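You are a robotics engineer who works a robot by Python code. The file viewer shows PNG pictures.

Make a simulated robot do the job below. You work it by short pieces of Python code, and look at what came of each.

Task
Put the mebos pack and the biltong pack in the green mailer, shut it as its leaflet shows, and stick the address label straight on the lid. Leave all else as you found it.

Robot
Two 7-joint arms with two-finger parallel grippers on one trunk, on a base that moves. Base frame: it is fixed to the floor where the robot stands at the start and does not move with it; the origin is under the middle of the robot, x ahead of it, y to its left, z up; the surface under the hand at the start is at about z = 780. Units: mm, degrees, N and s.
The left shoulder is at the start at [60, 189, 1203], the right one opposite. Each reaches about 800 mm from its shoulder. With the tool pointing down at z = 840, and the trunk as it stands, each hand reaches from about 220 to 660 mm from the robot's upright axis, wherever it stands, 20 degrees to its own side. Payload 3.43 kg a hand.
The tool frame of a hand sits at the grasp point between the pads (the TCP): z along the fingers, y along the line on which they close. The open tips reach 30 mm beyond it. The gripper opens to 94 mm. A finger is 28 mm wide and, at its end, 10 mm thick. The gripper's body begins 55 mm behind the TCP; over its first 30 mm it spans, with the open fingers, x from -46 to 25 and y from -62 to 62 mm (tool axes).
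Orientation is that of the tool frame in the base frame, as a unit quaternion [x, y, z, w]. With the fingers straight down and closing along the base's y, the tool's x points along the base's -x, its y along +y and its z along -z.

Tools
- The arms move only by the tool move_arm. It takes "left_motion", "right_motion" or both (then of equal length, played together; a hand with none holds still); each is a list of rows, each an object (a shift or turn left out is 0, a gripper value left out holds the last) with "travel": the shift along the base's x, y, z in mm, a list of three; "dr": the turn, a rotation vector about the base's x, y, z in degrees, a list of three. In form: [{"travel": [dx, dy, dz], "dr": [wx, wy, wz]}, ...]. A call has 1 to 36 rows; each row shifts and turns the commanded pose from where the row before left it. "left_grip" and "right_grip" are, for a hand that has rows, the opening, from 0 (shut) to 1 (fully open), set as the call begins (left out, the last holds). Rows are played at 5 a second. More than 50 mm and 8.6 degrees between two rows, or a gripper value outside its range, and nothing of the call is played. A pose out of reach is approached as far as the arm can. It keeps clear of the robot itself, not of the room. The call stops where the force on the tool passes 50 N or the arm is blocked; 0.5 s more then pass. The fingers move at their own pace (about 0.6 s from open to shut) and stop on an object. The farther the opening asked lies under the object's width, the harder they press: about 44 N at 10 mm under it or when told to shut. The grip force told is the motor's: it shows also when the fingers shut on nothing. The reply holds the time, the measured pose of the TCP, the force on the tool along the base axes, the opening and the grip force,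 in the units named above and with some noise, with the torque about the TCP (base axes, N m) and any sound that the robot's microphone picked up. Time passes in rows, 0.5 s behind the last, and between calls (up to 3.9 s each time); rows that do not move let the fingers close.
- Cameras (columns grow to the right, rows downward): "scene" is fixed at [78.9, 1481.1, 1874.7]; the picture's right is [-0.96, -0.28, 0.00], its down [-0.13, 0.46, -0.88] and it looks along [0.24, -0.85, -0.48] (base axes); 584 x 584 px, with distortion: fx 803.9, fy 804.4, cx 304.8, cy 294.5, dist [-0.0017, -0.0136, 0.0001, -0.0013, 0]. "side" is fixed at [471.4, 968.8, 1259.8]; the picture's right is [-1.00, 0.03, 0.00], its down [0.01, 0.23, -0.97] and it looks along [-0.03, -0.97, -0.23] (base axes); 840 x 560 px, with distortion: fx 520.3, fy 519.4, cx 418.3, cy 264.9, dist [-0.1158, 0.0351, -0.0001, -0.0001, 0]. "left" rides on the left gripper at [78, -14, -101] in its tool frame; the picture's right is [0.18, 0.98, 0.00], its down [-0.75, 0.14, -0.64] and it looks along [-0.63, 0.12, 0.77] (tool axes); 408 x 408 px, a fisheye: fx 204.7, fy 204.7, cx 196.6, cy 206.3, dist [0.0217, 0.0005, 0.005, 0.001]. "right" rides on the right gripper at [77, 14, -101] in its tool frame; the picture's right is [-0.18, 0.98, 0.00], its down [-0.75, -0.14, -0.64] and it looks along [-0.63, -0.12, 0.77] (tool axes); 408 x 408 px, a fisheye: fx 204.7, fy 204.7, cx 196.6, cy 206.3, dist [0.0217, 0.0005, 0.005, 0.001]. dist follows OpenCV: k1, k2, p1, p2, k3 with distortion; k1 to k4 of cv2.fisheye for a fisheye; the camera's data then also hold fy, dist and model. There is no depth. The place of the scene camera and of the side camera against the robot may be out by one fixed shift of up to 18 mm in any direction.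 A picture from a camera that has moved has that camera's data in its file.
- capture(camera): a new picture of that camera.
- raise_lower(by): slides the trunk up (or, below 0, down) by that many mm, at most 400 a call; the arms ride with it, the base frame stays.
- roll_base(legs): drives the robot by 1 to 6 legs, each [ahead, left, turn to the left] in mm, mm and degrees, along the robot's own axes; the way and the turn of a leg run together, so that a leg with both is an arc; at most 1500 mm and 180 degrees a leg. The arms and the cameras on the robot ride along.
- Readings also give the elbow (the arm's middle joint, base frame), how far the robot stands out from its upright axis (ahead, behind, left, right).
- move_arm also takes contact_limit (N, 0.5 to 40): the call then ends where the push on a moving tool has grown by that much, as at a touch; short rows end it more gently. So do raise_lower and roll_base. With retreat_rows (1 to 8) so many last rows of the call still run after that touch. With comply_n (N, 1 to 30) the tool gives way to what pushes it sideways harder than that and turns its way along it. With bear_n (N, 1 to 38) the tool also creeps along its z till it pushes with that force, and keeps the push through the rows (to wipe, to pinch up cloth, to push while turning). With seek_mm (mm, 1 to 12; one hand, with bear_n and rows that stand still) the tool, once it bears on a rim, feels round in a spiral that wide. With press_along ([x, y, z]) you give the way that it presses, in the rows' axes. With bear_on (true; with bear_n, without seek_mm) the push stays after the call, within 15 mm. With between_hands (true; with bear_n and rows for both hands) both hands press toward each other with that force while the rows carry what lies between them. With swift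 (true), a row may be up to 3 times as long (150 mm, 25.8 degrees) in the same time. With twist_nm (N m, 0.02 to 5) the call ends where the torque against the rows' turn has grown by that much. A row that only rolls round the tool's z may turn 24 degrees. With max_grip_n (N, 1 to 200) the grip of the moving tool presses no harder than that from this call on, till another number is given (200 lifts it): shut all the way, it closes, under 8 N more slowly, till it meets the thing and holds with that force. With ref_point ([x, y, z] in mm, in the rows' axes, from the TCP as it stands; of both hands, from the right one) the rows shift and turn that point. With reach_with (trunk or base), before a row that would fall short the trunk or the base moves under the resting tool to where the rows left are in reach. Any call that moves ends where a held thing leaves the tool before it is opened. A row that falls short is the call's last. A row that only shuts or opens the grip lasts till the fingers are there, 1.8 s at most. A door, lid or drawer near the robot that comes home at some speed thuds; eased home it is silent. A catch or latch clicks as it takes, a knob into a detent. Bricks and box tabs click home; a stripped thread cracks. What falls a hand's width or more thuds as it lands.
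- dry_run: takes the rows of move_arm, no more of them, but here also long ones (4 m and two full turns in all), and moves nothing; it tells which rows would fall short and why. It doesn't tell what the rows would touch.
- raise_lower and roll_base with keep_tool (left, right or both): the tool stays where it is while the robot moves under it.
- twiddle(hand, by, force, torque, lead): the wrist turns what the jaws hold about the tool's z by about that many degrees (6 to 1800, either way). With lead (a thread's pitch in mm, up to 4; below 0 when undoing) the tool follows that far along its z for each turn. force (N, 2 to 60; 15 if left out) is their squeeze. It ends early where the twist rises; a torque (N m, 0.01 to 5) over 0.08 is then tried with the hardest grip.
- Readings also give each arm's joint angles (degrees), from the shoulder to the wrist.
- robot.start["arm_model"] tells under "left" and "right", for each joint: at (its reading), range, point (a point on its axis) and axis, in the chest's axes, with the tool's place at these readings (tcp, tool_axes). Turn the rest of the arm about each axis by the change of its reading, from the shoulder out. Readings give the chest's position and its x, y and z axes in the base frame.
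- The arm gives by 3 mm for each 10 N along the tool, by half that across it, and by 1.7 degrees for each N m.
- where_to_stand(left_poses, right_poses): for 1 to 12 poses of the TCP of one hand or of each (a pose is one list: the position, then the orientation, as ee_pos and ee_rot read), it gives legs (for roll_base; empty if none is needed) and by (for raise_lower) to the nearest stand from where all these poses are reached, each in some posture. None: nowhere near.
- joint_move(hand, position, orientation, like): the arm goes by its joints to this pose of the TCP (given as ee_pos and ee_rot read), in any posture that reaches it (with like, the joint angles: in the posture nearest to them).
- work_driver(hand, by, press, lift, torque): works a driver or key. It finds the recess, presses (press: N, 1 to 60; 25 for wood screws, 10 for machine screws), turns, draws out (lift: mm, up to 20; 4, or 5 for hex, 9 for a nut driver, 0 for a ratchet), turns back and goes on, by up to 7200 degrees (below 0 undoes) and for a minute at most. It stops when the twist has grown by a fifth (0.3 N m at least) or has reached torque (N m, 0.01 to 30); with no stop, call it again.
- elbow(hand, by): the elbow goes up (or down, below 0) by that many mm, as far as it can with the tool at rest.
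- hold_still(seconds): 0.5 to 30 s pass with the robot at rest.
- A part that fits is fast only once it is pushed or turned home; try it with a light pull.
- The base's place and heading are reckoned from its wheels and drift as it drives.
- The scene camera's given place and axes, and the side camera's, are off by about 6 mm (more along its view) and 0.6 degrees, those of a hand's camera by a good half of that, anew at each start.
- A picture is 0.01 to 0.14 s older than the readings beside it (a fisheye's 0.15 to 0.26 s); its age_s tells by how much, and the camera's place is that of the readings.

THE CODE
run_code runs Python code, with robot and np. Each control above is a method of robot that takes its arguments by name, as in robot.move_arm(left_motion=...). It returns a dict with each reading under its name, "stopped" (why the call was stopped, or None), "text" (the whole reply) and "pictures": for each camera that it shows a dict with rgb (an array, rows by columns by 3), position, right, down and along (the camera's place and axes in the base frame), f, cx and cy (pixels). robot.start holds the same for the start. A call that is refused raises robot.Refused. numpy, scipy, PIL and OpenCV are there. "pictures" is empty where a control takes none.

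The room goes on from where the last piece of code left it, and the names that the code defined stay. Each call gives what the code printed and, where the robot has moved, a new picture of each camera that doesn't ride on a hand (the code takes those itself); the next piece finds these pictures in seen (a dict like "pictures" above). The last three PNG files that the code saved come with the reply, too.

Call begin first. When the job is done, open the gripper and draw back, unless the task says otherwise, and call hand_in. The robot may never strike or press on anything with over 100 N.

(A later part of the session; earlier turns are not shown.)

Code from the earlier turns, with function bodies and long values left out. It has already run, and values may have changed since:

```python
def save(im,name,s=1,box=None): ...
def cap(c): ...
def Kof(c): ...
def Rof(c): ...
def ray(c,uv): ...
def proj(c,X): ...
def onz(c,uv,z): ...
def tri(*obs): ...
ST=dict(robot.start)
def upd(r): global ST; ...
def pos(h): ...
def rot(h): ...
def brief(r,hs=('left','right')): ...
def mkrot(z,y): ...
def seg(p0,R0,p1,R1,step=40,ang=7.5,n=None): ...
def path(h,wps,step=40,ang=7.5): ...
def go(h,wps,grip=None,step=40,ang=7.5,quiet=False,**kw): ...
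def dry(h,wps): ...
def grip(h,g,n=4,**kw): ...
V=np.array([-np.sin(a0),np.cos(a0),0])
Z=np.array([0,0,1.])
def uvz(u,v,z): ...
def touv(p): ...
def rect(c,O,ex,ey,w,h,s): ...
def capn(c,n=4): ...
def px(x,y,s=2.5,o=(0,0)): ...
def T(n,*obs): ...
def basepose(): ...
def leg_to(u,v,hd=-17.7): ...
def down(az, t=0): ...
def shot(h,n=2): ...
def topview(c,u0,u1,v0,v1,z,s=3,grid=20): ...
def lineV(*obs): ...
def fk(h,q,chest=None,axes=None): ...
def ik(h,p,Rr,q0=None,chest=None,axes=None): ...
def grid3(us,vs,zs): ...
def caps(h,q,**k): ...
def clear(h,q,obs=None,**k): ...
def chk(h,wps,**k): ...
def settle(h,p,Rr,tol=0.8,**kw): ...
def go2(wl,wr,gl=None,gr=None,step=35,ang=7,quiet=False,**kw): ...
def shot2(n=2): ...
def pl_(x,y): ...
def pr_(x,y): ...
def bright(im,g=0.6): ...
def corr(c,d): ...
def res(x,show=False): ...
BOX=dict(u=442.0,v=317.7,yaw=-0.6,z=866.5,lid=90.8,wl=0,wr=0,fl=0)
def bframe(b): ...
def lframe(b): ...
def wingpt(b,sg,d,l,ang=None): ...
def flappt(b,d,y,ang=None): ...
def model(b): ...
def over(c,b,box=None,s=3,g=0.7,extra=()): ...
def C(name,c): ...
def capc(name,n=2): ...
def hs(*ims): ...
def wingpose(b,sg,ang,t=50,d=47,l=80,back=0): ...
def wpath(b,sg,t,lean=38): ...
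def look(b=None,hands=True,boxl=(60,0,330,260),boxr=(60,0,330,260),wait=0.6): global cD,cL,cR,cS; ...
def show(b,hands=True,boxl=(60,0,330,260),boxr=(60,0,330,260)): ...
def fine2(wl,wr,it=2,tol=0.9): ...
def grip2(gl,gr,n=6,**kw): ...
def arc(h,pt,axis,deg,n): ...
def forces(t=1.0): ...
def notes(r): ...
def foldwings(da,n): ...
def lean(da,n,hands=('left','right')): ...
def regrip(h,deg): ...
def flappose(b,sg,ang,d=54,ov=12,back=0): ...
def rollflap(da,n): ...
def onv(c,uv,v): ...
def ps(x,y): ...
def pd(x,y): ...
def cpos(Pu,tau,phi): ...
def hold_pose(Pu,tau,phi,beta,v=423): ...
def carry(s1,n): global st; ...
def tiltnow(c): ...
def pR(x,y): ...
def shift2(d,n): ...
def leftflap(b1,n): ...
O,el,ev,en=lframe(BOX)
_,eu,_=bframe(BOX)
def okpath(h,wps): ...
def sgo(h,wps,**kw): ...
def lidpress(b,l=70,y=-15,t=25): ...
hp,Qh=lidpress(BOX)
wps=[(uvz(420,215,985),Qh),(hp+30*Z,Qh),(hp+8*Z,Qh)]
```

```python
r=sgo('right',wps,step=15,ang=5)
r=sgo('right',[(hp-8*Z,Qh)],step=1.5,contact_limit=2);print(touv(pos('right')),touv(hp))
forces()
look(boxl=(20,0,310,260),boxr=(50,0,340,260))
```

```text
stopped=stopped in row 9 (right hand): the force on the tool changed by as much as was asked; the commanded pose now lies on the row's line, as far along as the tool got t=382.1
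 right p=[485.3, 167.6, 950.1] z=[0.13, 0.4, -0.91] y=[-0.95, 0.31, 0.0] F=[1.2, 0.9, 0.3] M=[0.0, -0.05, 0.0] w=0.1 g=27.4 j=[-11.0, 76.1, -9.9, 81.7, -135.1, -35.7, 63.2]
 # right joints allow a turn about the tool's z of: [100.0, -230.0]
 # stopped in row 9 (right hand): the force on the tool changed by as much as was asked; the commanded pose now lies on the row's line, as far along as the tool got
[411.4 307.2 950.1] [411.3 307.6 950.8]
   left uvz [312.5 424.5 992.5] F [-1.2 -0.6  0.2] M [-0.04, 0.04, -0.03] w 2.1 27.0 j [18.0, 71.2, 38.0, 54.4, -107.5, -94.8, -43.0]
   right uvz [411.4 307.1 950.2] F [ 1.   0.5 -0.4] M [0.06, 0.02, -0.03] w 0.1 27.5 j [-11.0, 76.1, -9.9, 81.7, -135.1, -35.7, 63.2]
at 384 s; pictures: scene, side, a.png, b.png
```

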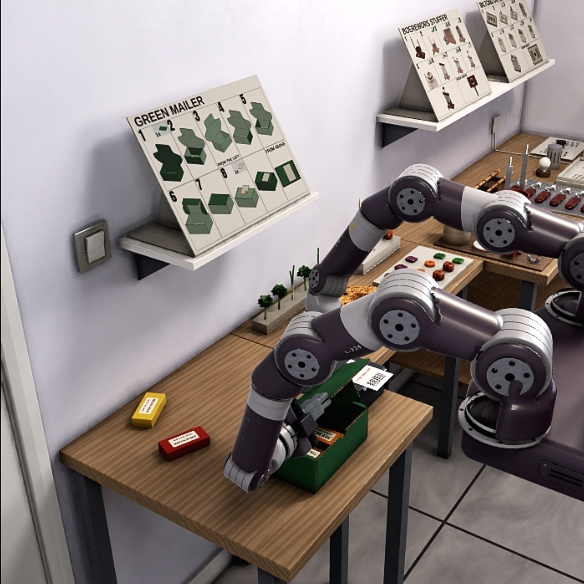

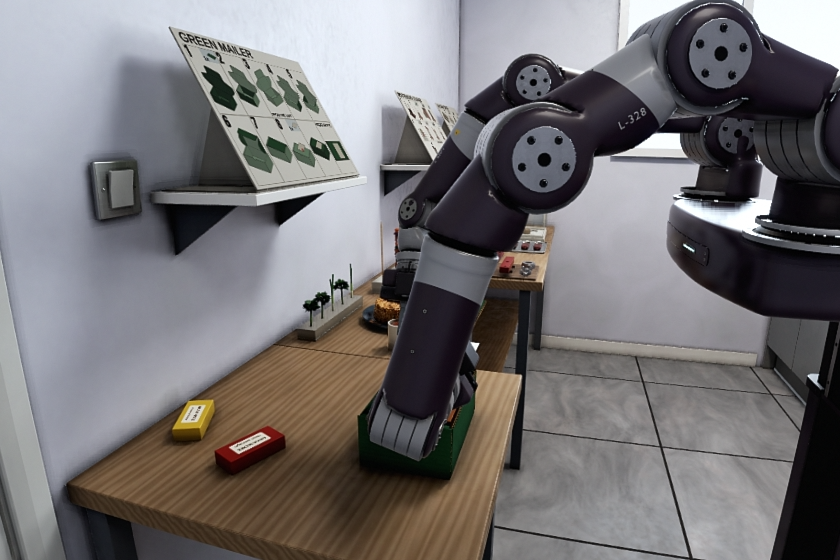

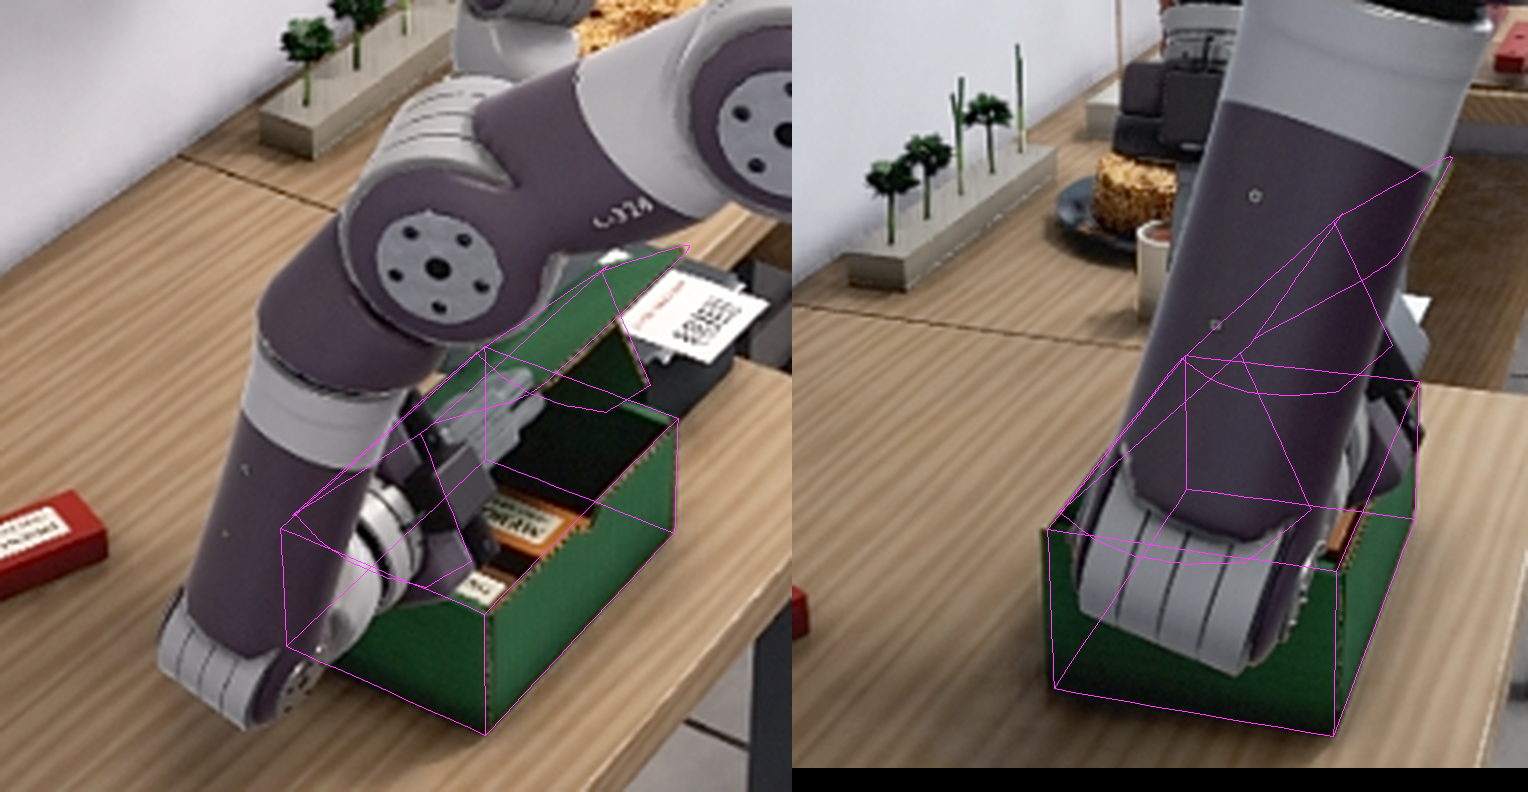

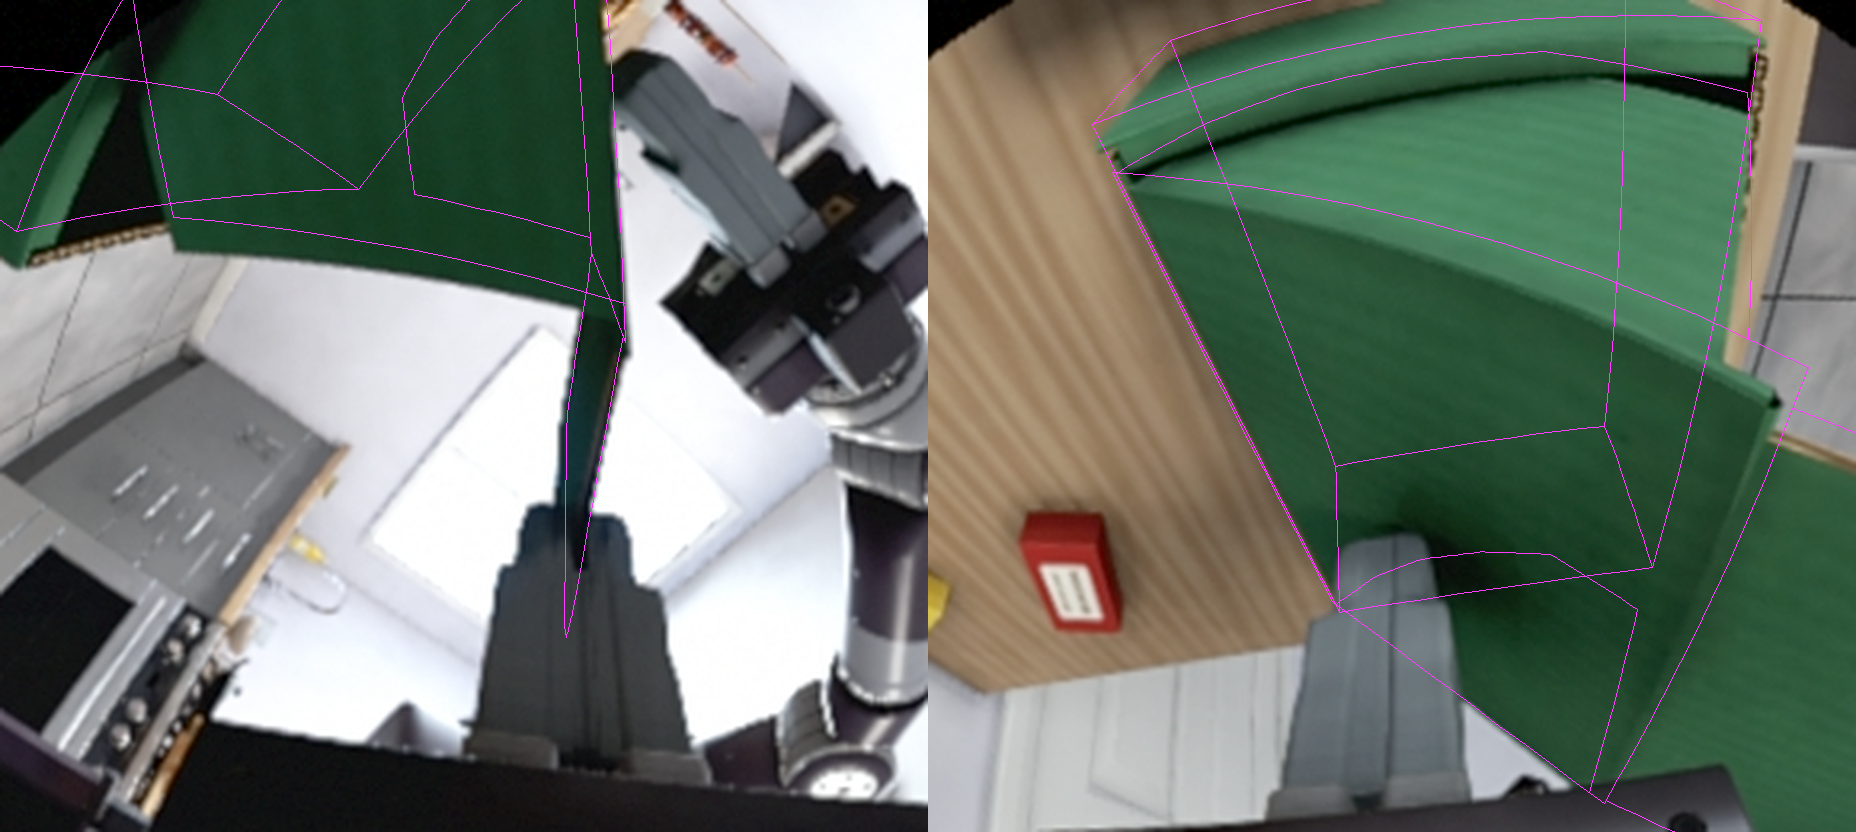

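```python
BOX.update(u=448.7,v=322)
for da in (20,18):
    r=rollflap(da,5)
    if r['stopped'] or max(np.linalg.norm(ST[h+'_force']) for h in('left','right'))>10:break
look(boxl=(20,0,310,260),boxr=(50,0,340,260))
```

```text
left uvz [304.6 424.2 974.7] F [ 0.7  1.2 -0.5] M [-0.03, 0.15, 0.01] w 2.1 27.0 j [18.2, 73.1, 40.7, 50.4, -107.7, -94.5, -63.2]
   right uvz [411.3 307.2 950.2] F [-0.3  0.  -0.4] M [-0.03, 0.01, -0.02] w 0.1 27.1 j [-11.0, 76.0, -9.9, 81.7, -135.1, -35.7, 63.3]
   left uvz [302.8 424.4 958.9] F [-1.2 -0.7  0.4] M [0.05, 0.21, -0.18] w 2.1 27.7 j [18.2, 76.4, 41.7, 45.1, -107.7, -94.9, -80.1]
   right uvz [411.5 307.2 950.2] F [ 1.2  1.2 -0.6] M [0.03, -0.06, -0.02] w 0.1 27.7 j [-11.0, 76.1, -9.9, 81.7, -135.1, -35.7, 63.2]
at 390 s; pictures: scene, side, a.png, b.png
```

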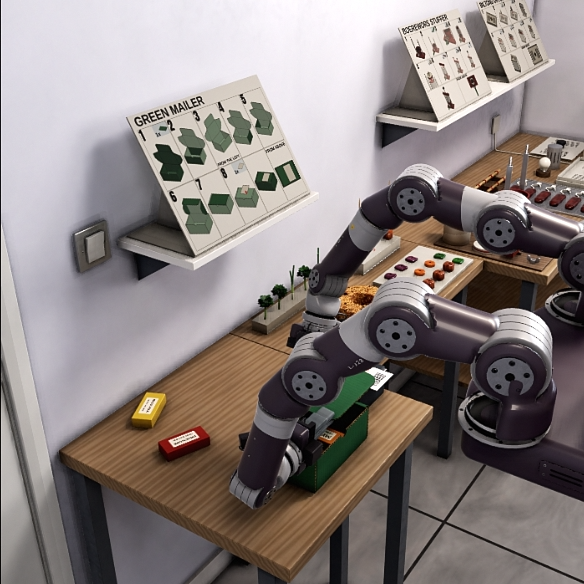

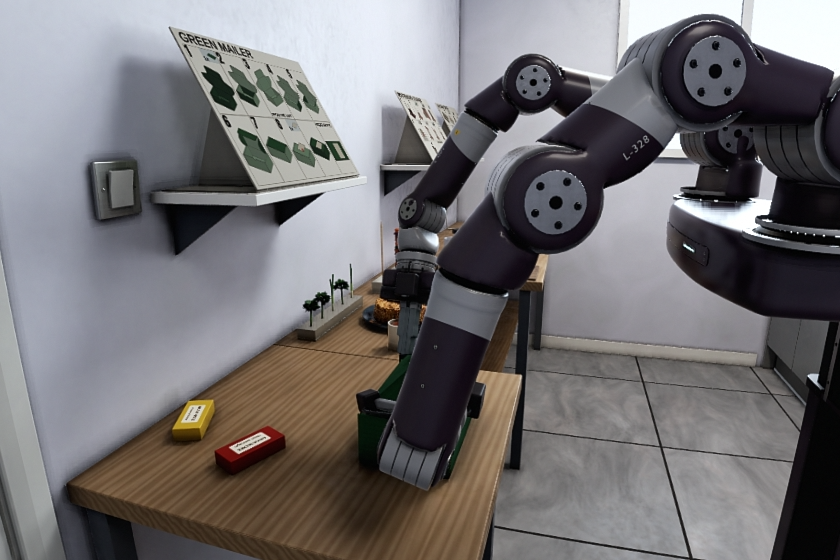

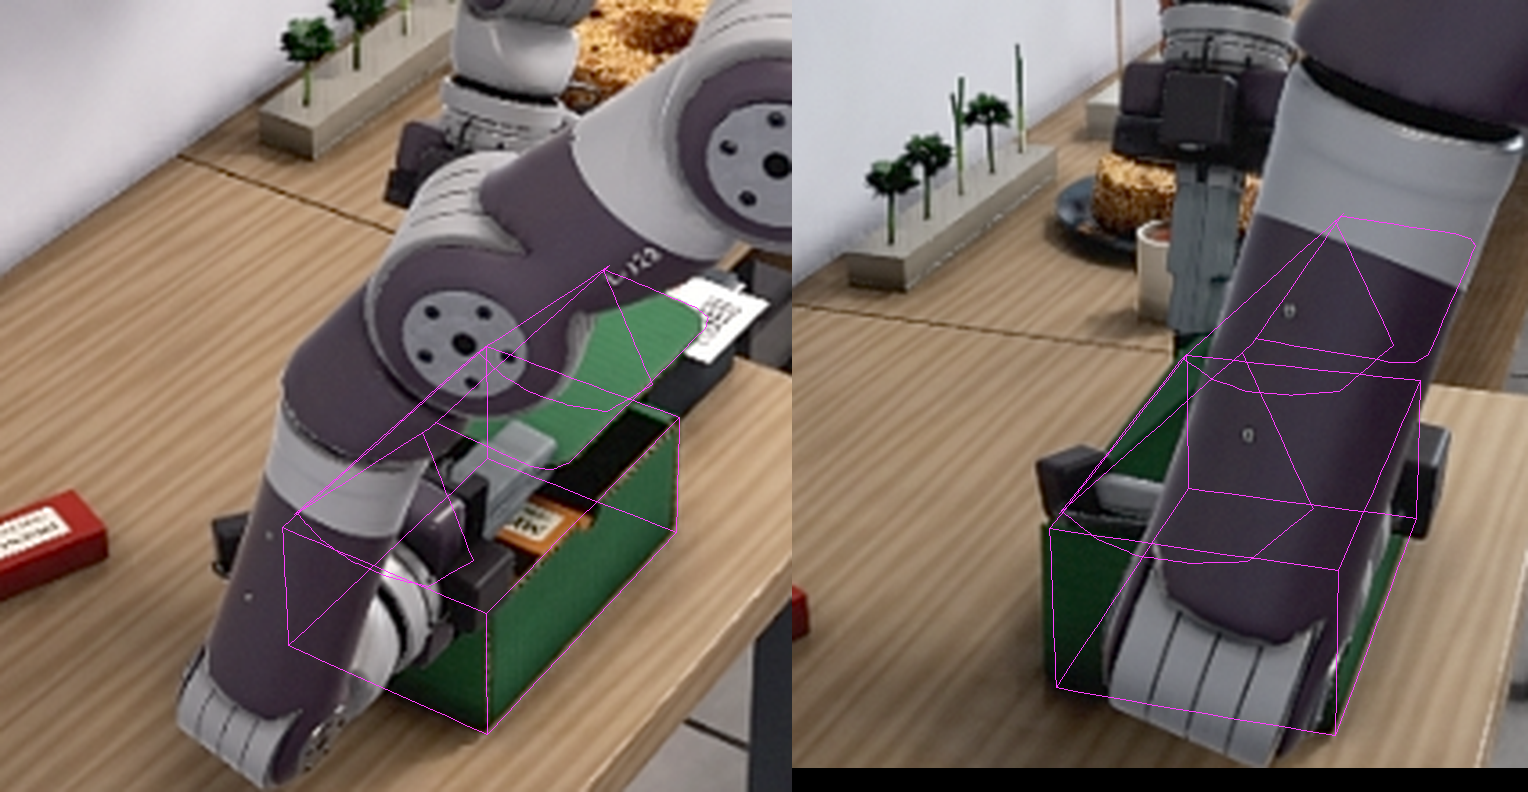

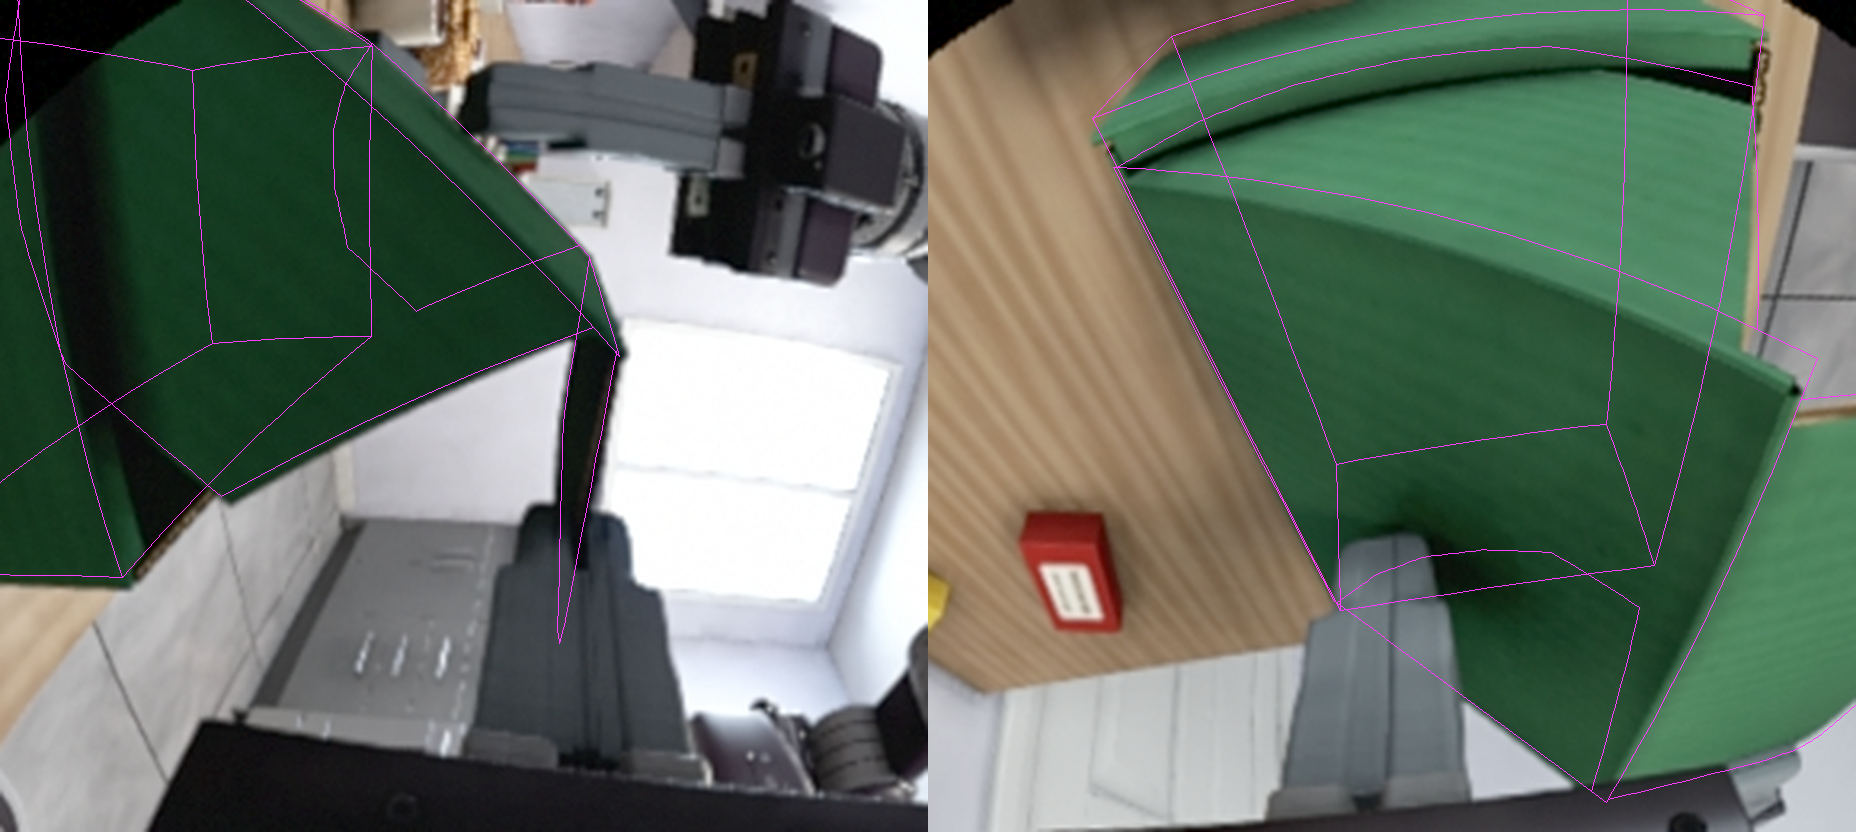

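```python
for da in (16,12,9):
    r=rollflap(da,4)
    if r['stopped'] or max(np.linalg.norm(ST[h+'_force']) for h in('left','right'))>8:break
print(BOX)
look(boxl=(20,0,310,260),boxr=(100,0,390,260))
```

```text
left uvz [307.3 424.8 943.7] F [-0.4 -0.3  0. ] M [0.06, 0.15, -0.07] w 2.1 26.6 j [18.0, 80.6, 41.4, 39.2, -107.3, -95.4, -94.2]
   right uvz [411.3 307.  950.3] F [ 0.4  0.  -0.3] M [-0.02, -0.02, 0.02] w 0.1 27.0 j [-11.0, 76.0, -9.9, 81.7, -135.2, -35.7, 63.3]
   left uvz [311.8 424.3 934.4] F [ 0.   0.3 -0.4] M [0.11, 0.22, -0.05] w 2.1 27.7 j [17.9, 83.7, 40.8, 34.8, -106.9, -95.9, -104.5]
   right uvz [411.3 307.  950.5] F [ 0.7 -0.4  1.3] M [0.0, 0.03, 0.0] w 0.1 27.7 j [-11.0, 76.0, -9.9, 81.8, -135.2, -35.7, 63.3]
   left uvz [315.1 423.1 928.2] F [0.3 0.5 0.5] M [0.04, 0.18, 0.07] w 2.1 27.6 j [17.7, 85.6, 40.5, 31.7, -106.3, -96.0, -112.0]
   right uvz [411.2 307.  950.5] F [0.7 0.3 0.2] M [-0.02, -0.02, 0.02] w 0.1 27.3 j [-11.0, 76.0, -9.9, 81.8, -135.2, -35.7, 63.3]
{'u': 448.7, 'v': 322, 'yaw': 0.0, 'z': 866.5, 'lid': 46, 'wl': 88, 'wr': 88, 'fl': 87}
at 397 s; pictures: scene, side, a.png, b.png
```

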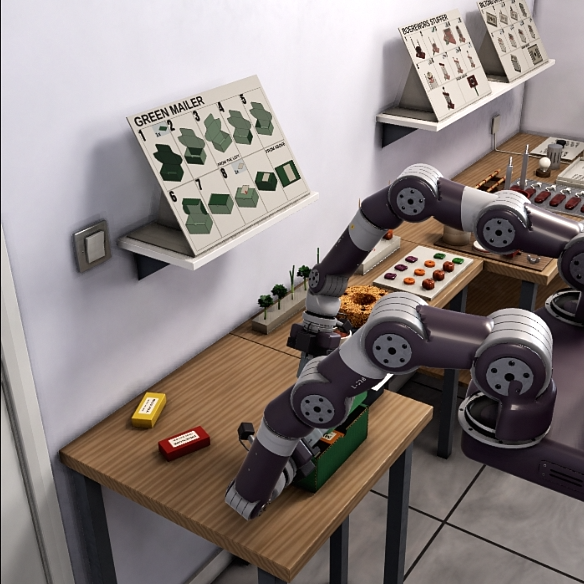

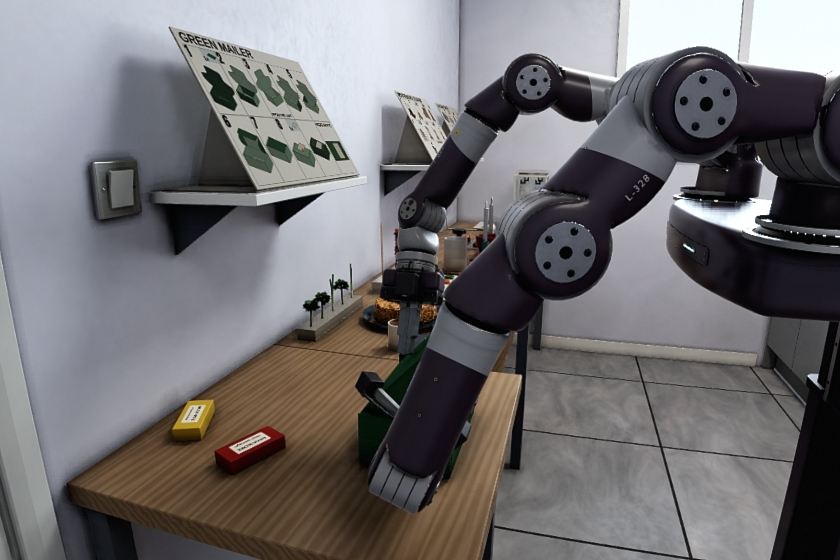

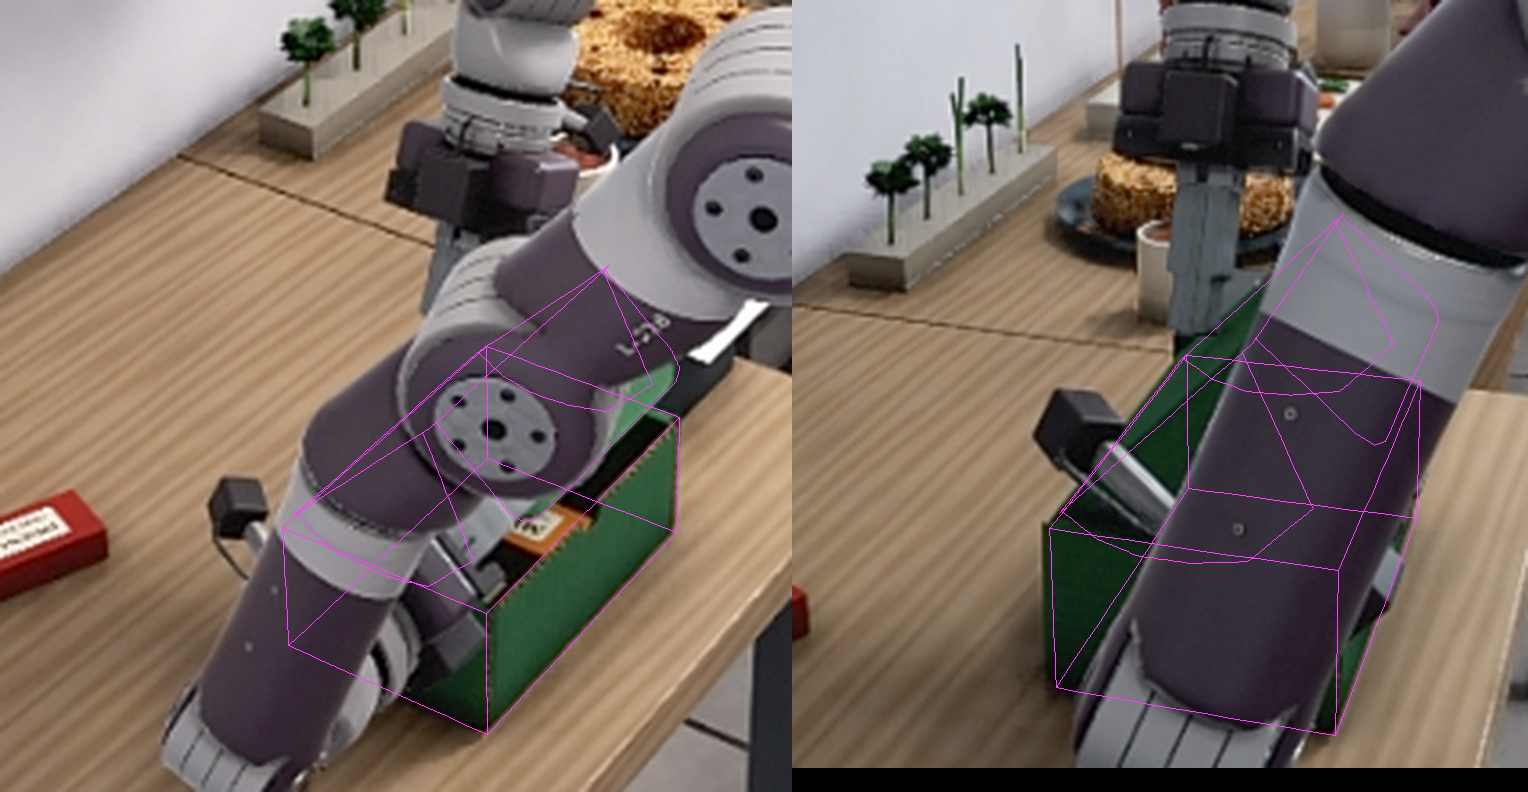

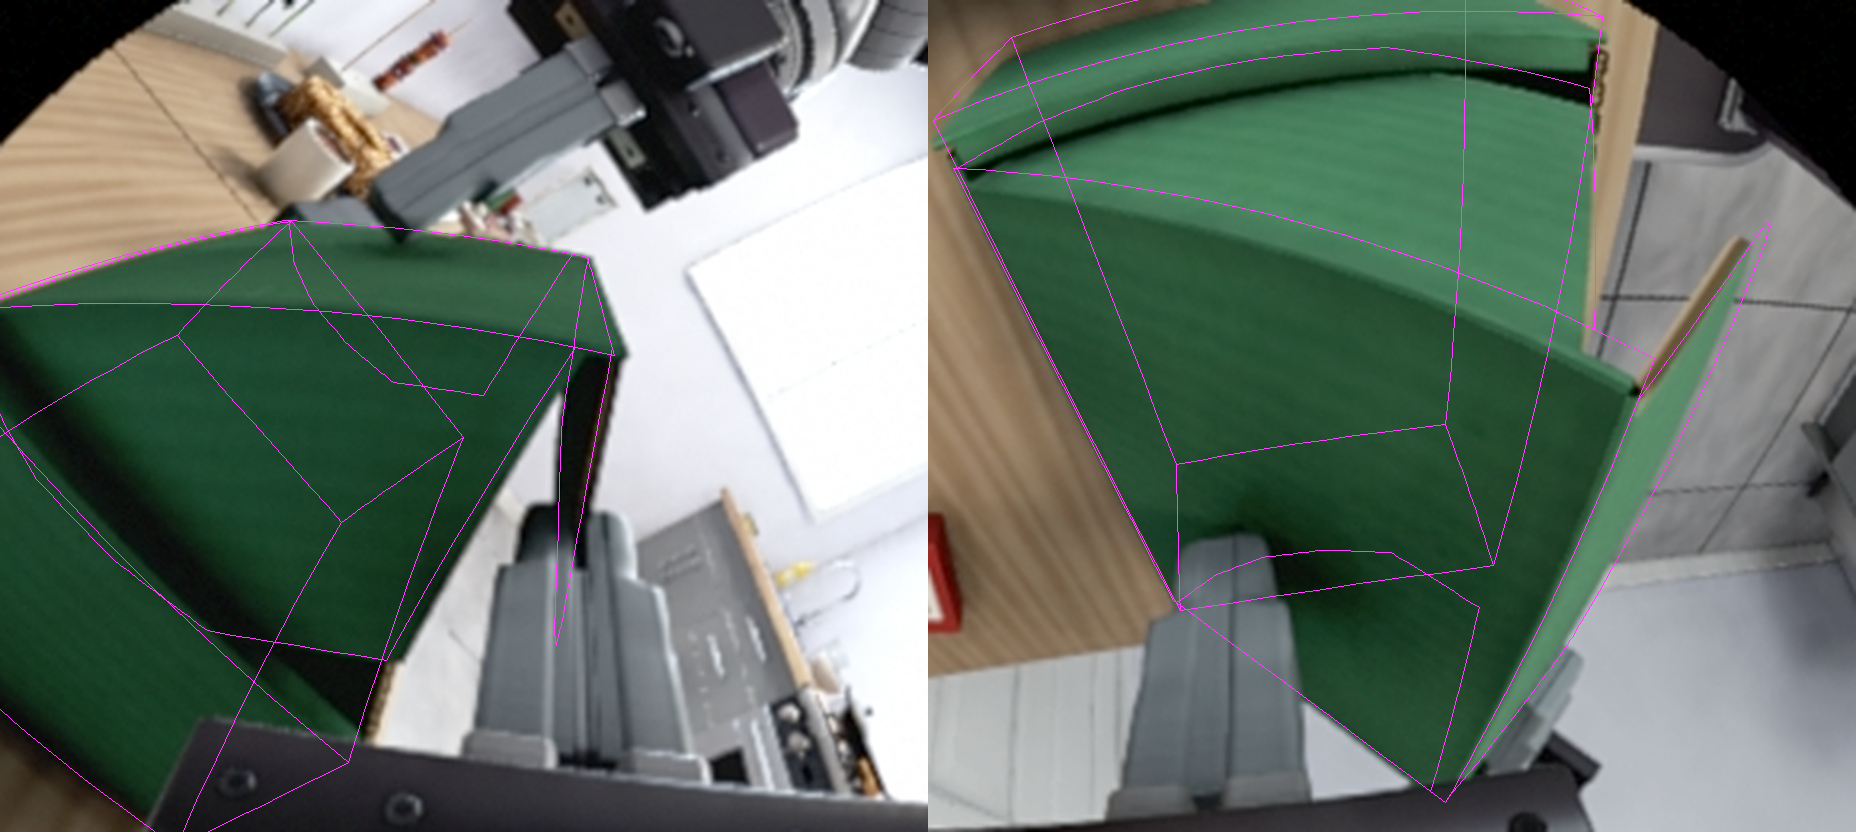

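```python
r=rollflap(5,3)
r=rollflap(-20,5)
r=grip('left',0.25,n=5)
p0=pos('left')
r=sgo('left',[(p0+45*V,None)],step=10)
def flappush(b,dc=52,y=10,t=55,back=0):
    O,el,ev,en=lframe(b);a=np.radians(b['fl']);nin=-el*np.sin(a)+en*np.cos(a);Q=down(b['yaw'],t);x,_,z=Q.as_matrix().T
    return flappt(b,dc,y)-nin*(1.5+13.5*abs(x@nin))-z*(30+back),Q
pp=flappush(BOX,back=25);print(touv(pp[0]))
wps=[(uvz(290,500,975),None),(uvz(255,480,1000),down(-45,70)),(uvz(240,420,1000),down(-10,55)),pp]
print(okpath('left',wps+[flappush(dict(BOX,fl=111)),flappush(dict(BOX,fl=111,lid=25))]))
look(boxl=(20,0,310,260),boxr=(100,0,390,260))
```

```text
left uvz [320.  424.4 924.4] F [-0.8  0.2 -0.5] M [0.16, 0.16, -0.1] w 2.1 27.4 j [17.5, 88.1, 39.1, 29.1, -106.2, -96.6, -115.3]
   right uvz [411.4 307.  950.2] F [ 1.3 -0.  -0.2] M [-0.02, -0.04, -0.03] w 0.1 27.7 j [-11.0, 76.0, -9.9, 81.8, -135.1, -35.7, 63.2]
   left uvz [307.5 423.3 941. ] F [ 1.3  0.6 -0.3] M [0.0, 0.06, 0.06] w 2.1 26.9 j [18.0, 81.1, 42.1, 37.7, -106.8, -95.4, -100.5]
   right uvz [411.2 307.  950.1] F [ 0.1  0.1 -0.3] M [-0.03, -0.01, 0.02] w 0.1 27.3 j [-11.0, 76.0, -9.9, 81.7, -135.1, -35.7, 63.3]
stopped=None t=402.6
 left p=[422.0, 309.9, 941.0] z=[-0.3, -0.95, -0.01] y=[-0.46, 0.14, 0.88] F=[-0.7, 1.2, 0.6] M=[-0.04, -0.03, -0.01] w=23.7 g=0.0 j=[18.0, 81.2, 42.0, 37.6, -106.8, -95.4, -100.4]
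 # left joints allow a turn about the tool's z of: [80.0, -280.0]
[260.6 332.  978.5]
True
at 405 s; pictures: scene, side, a.png, b.png
```

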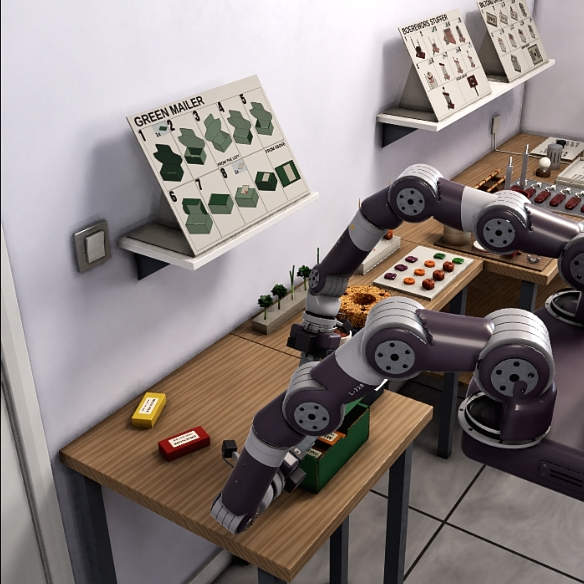

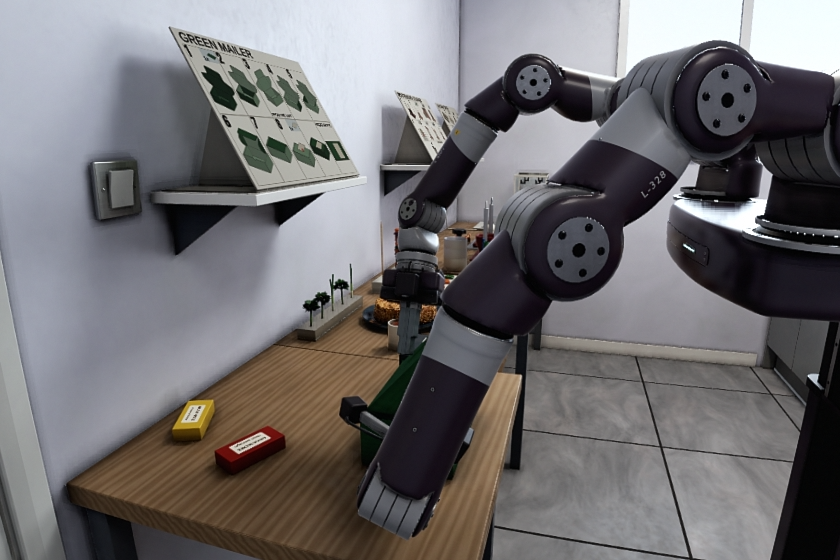

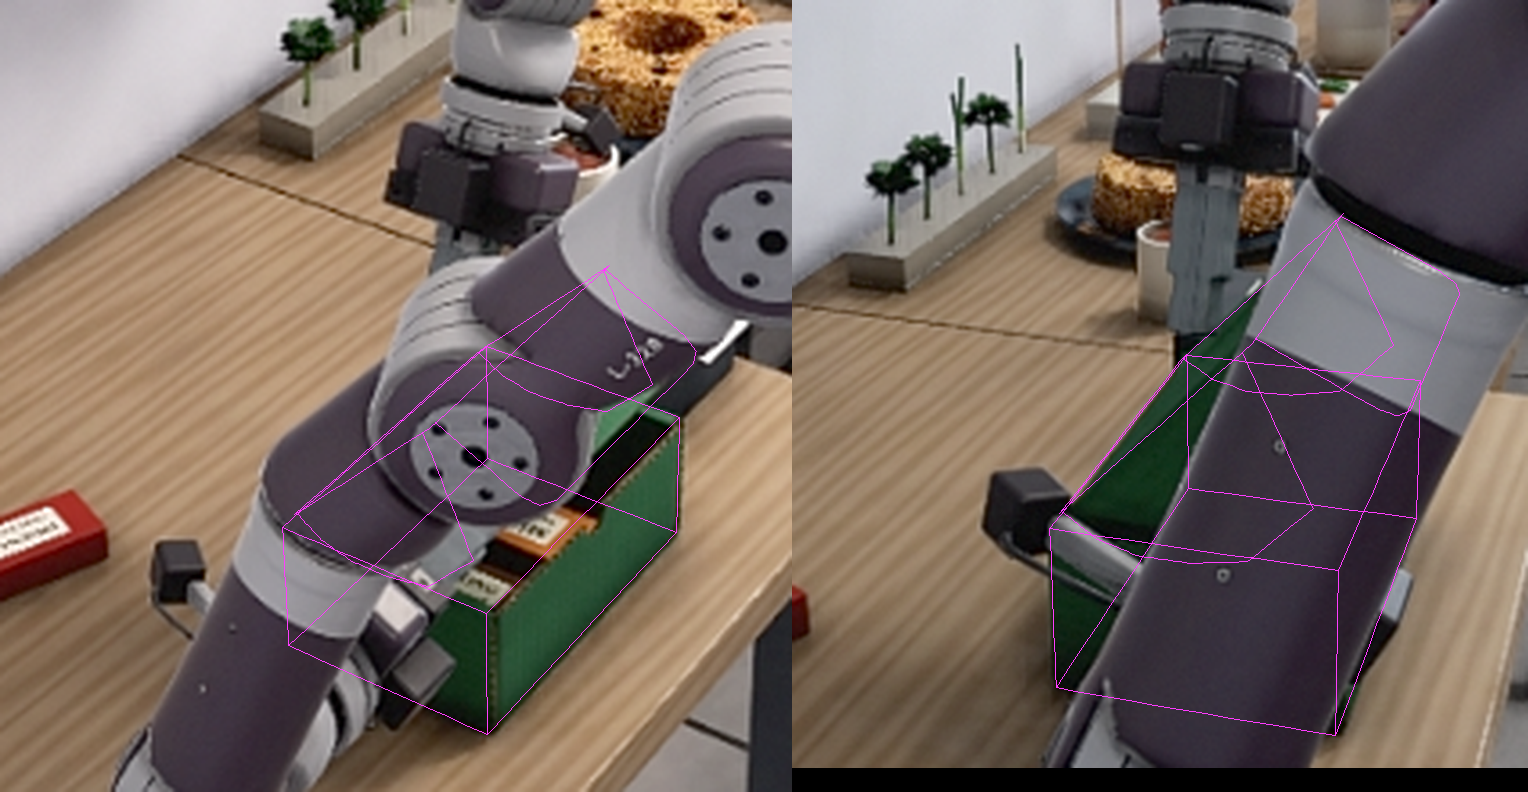

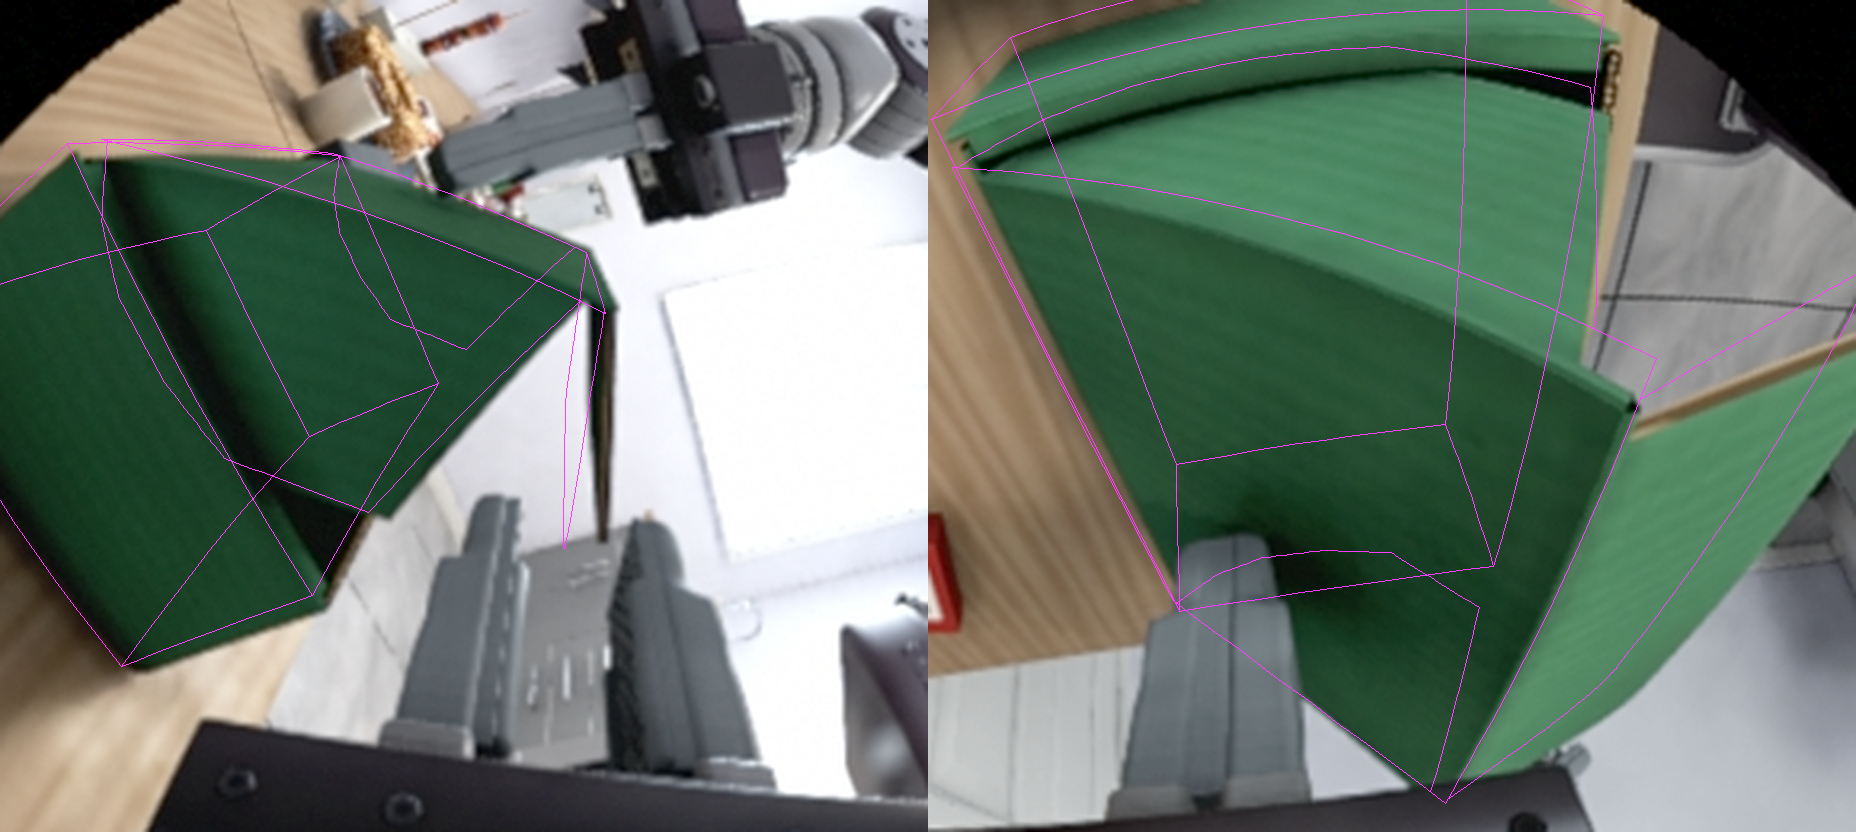

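```python
import inspect
print(BOX)
BOX.update(u=445.5,v=322.5,lid=45.5,fl=68)
look()
print(touv(pos('left')),touv(pos('right')))
```

```text
{'u': 448.7, 'v': 322, 'yaw': 0.0, 'z': 866.5, 'lid': 46, 'wl': 88, 'wr': 88, 'fl': 72}
[309.1 469.  938.7] [411.2 307.3 950.2]
at 405 s; pictures: scene, side, a.png, b.png
```

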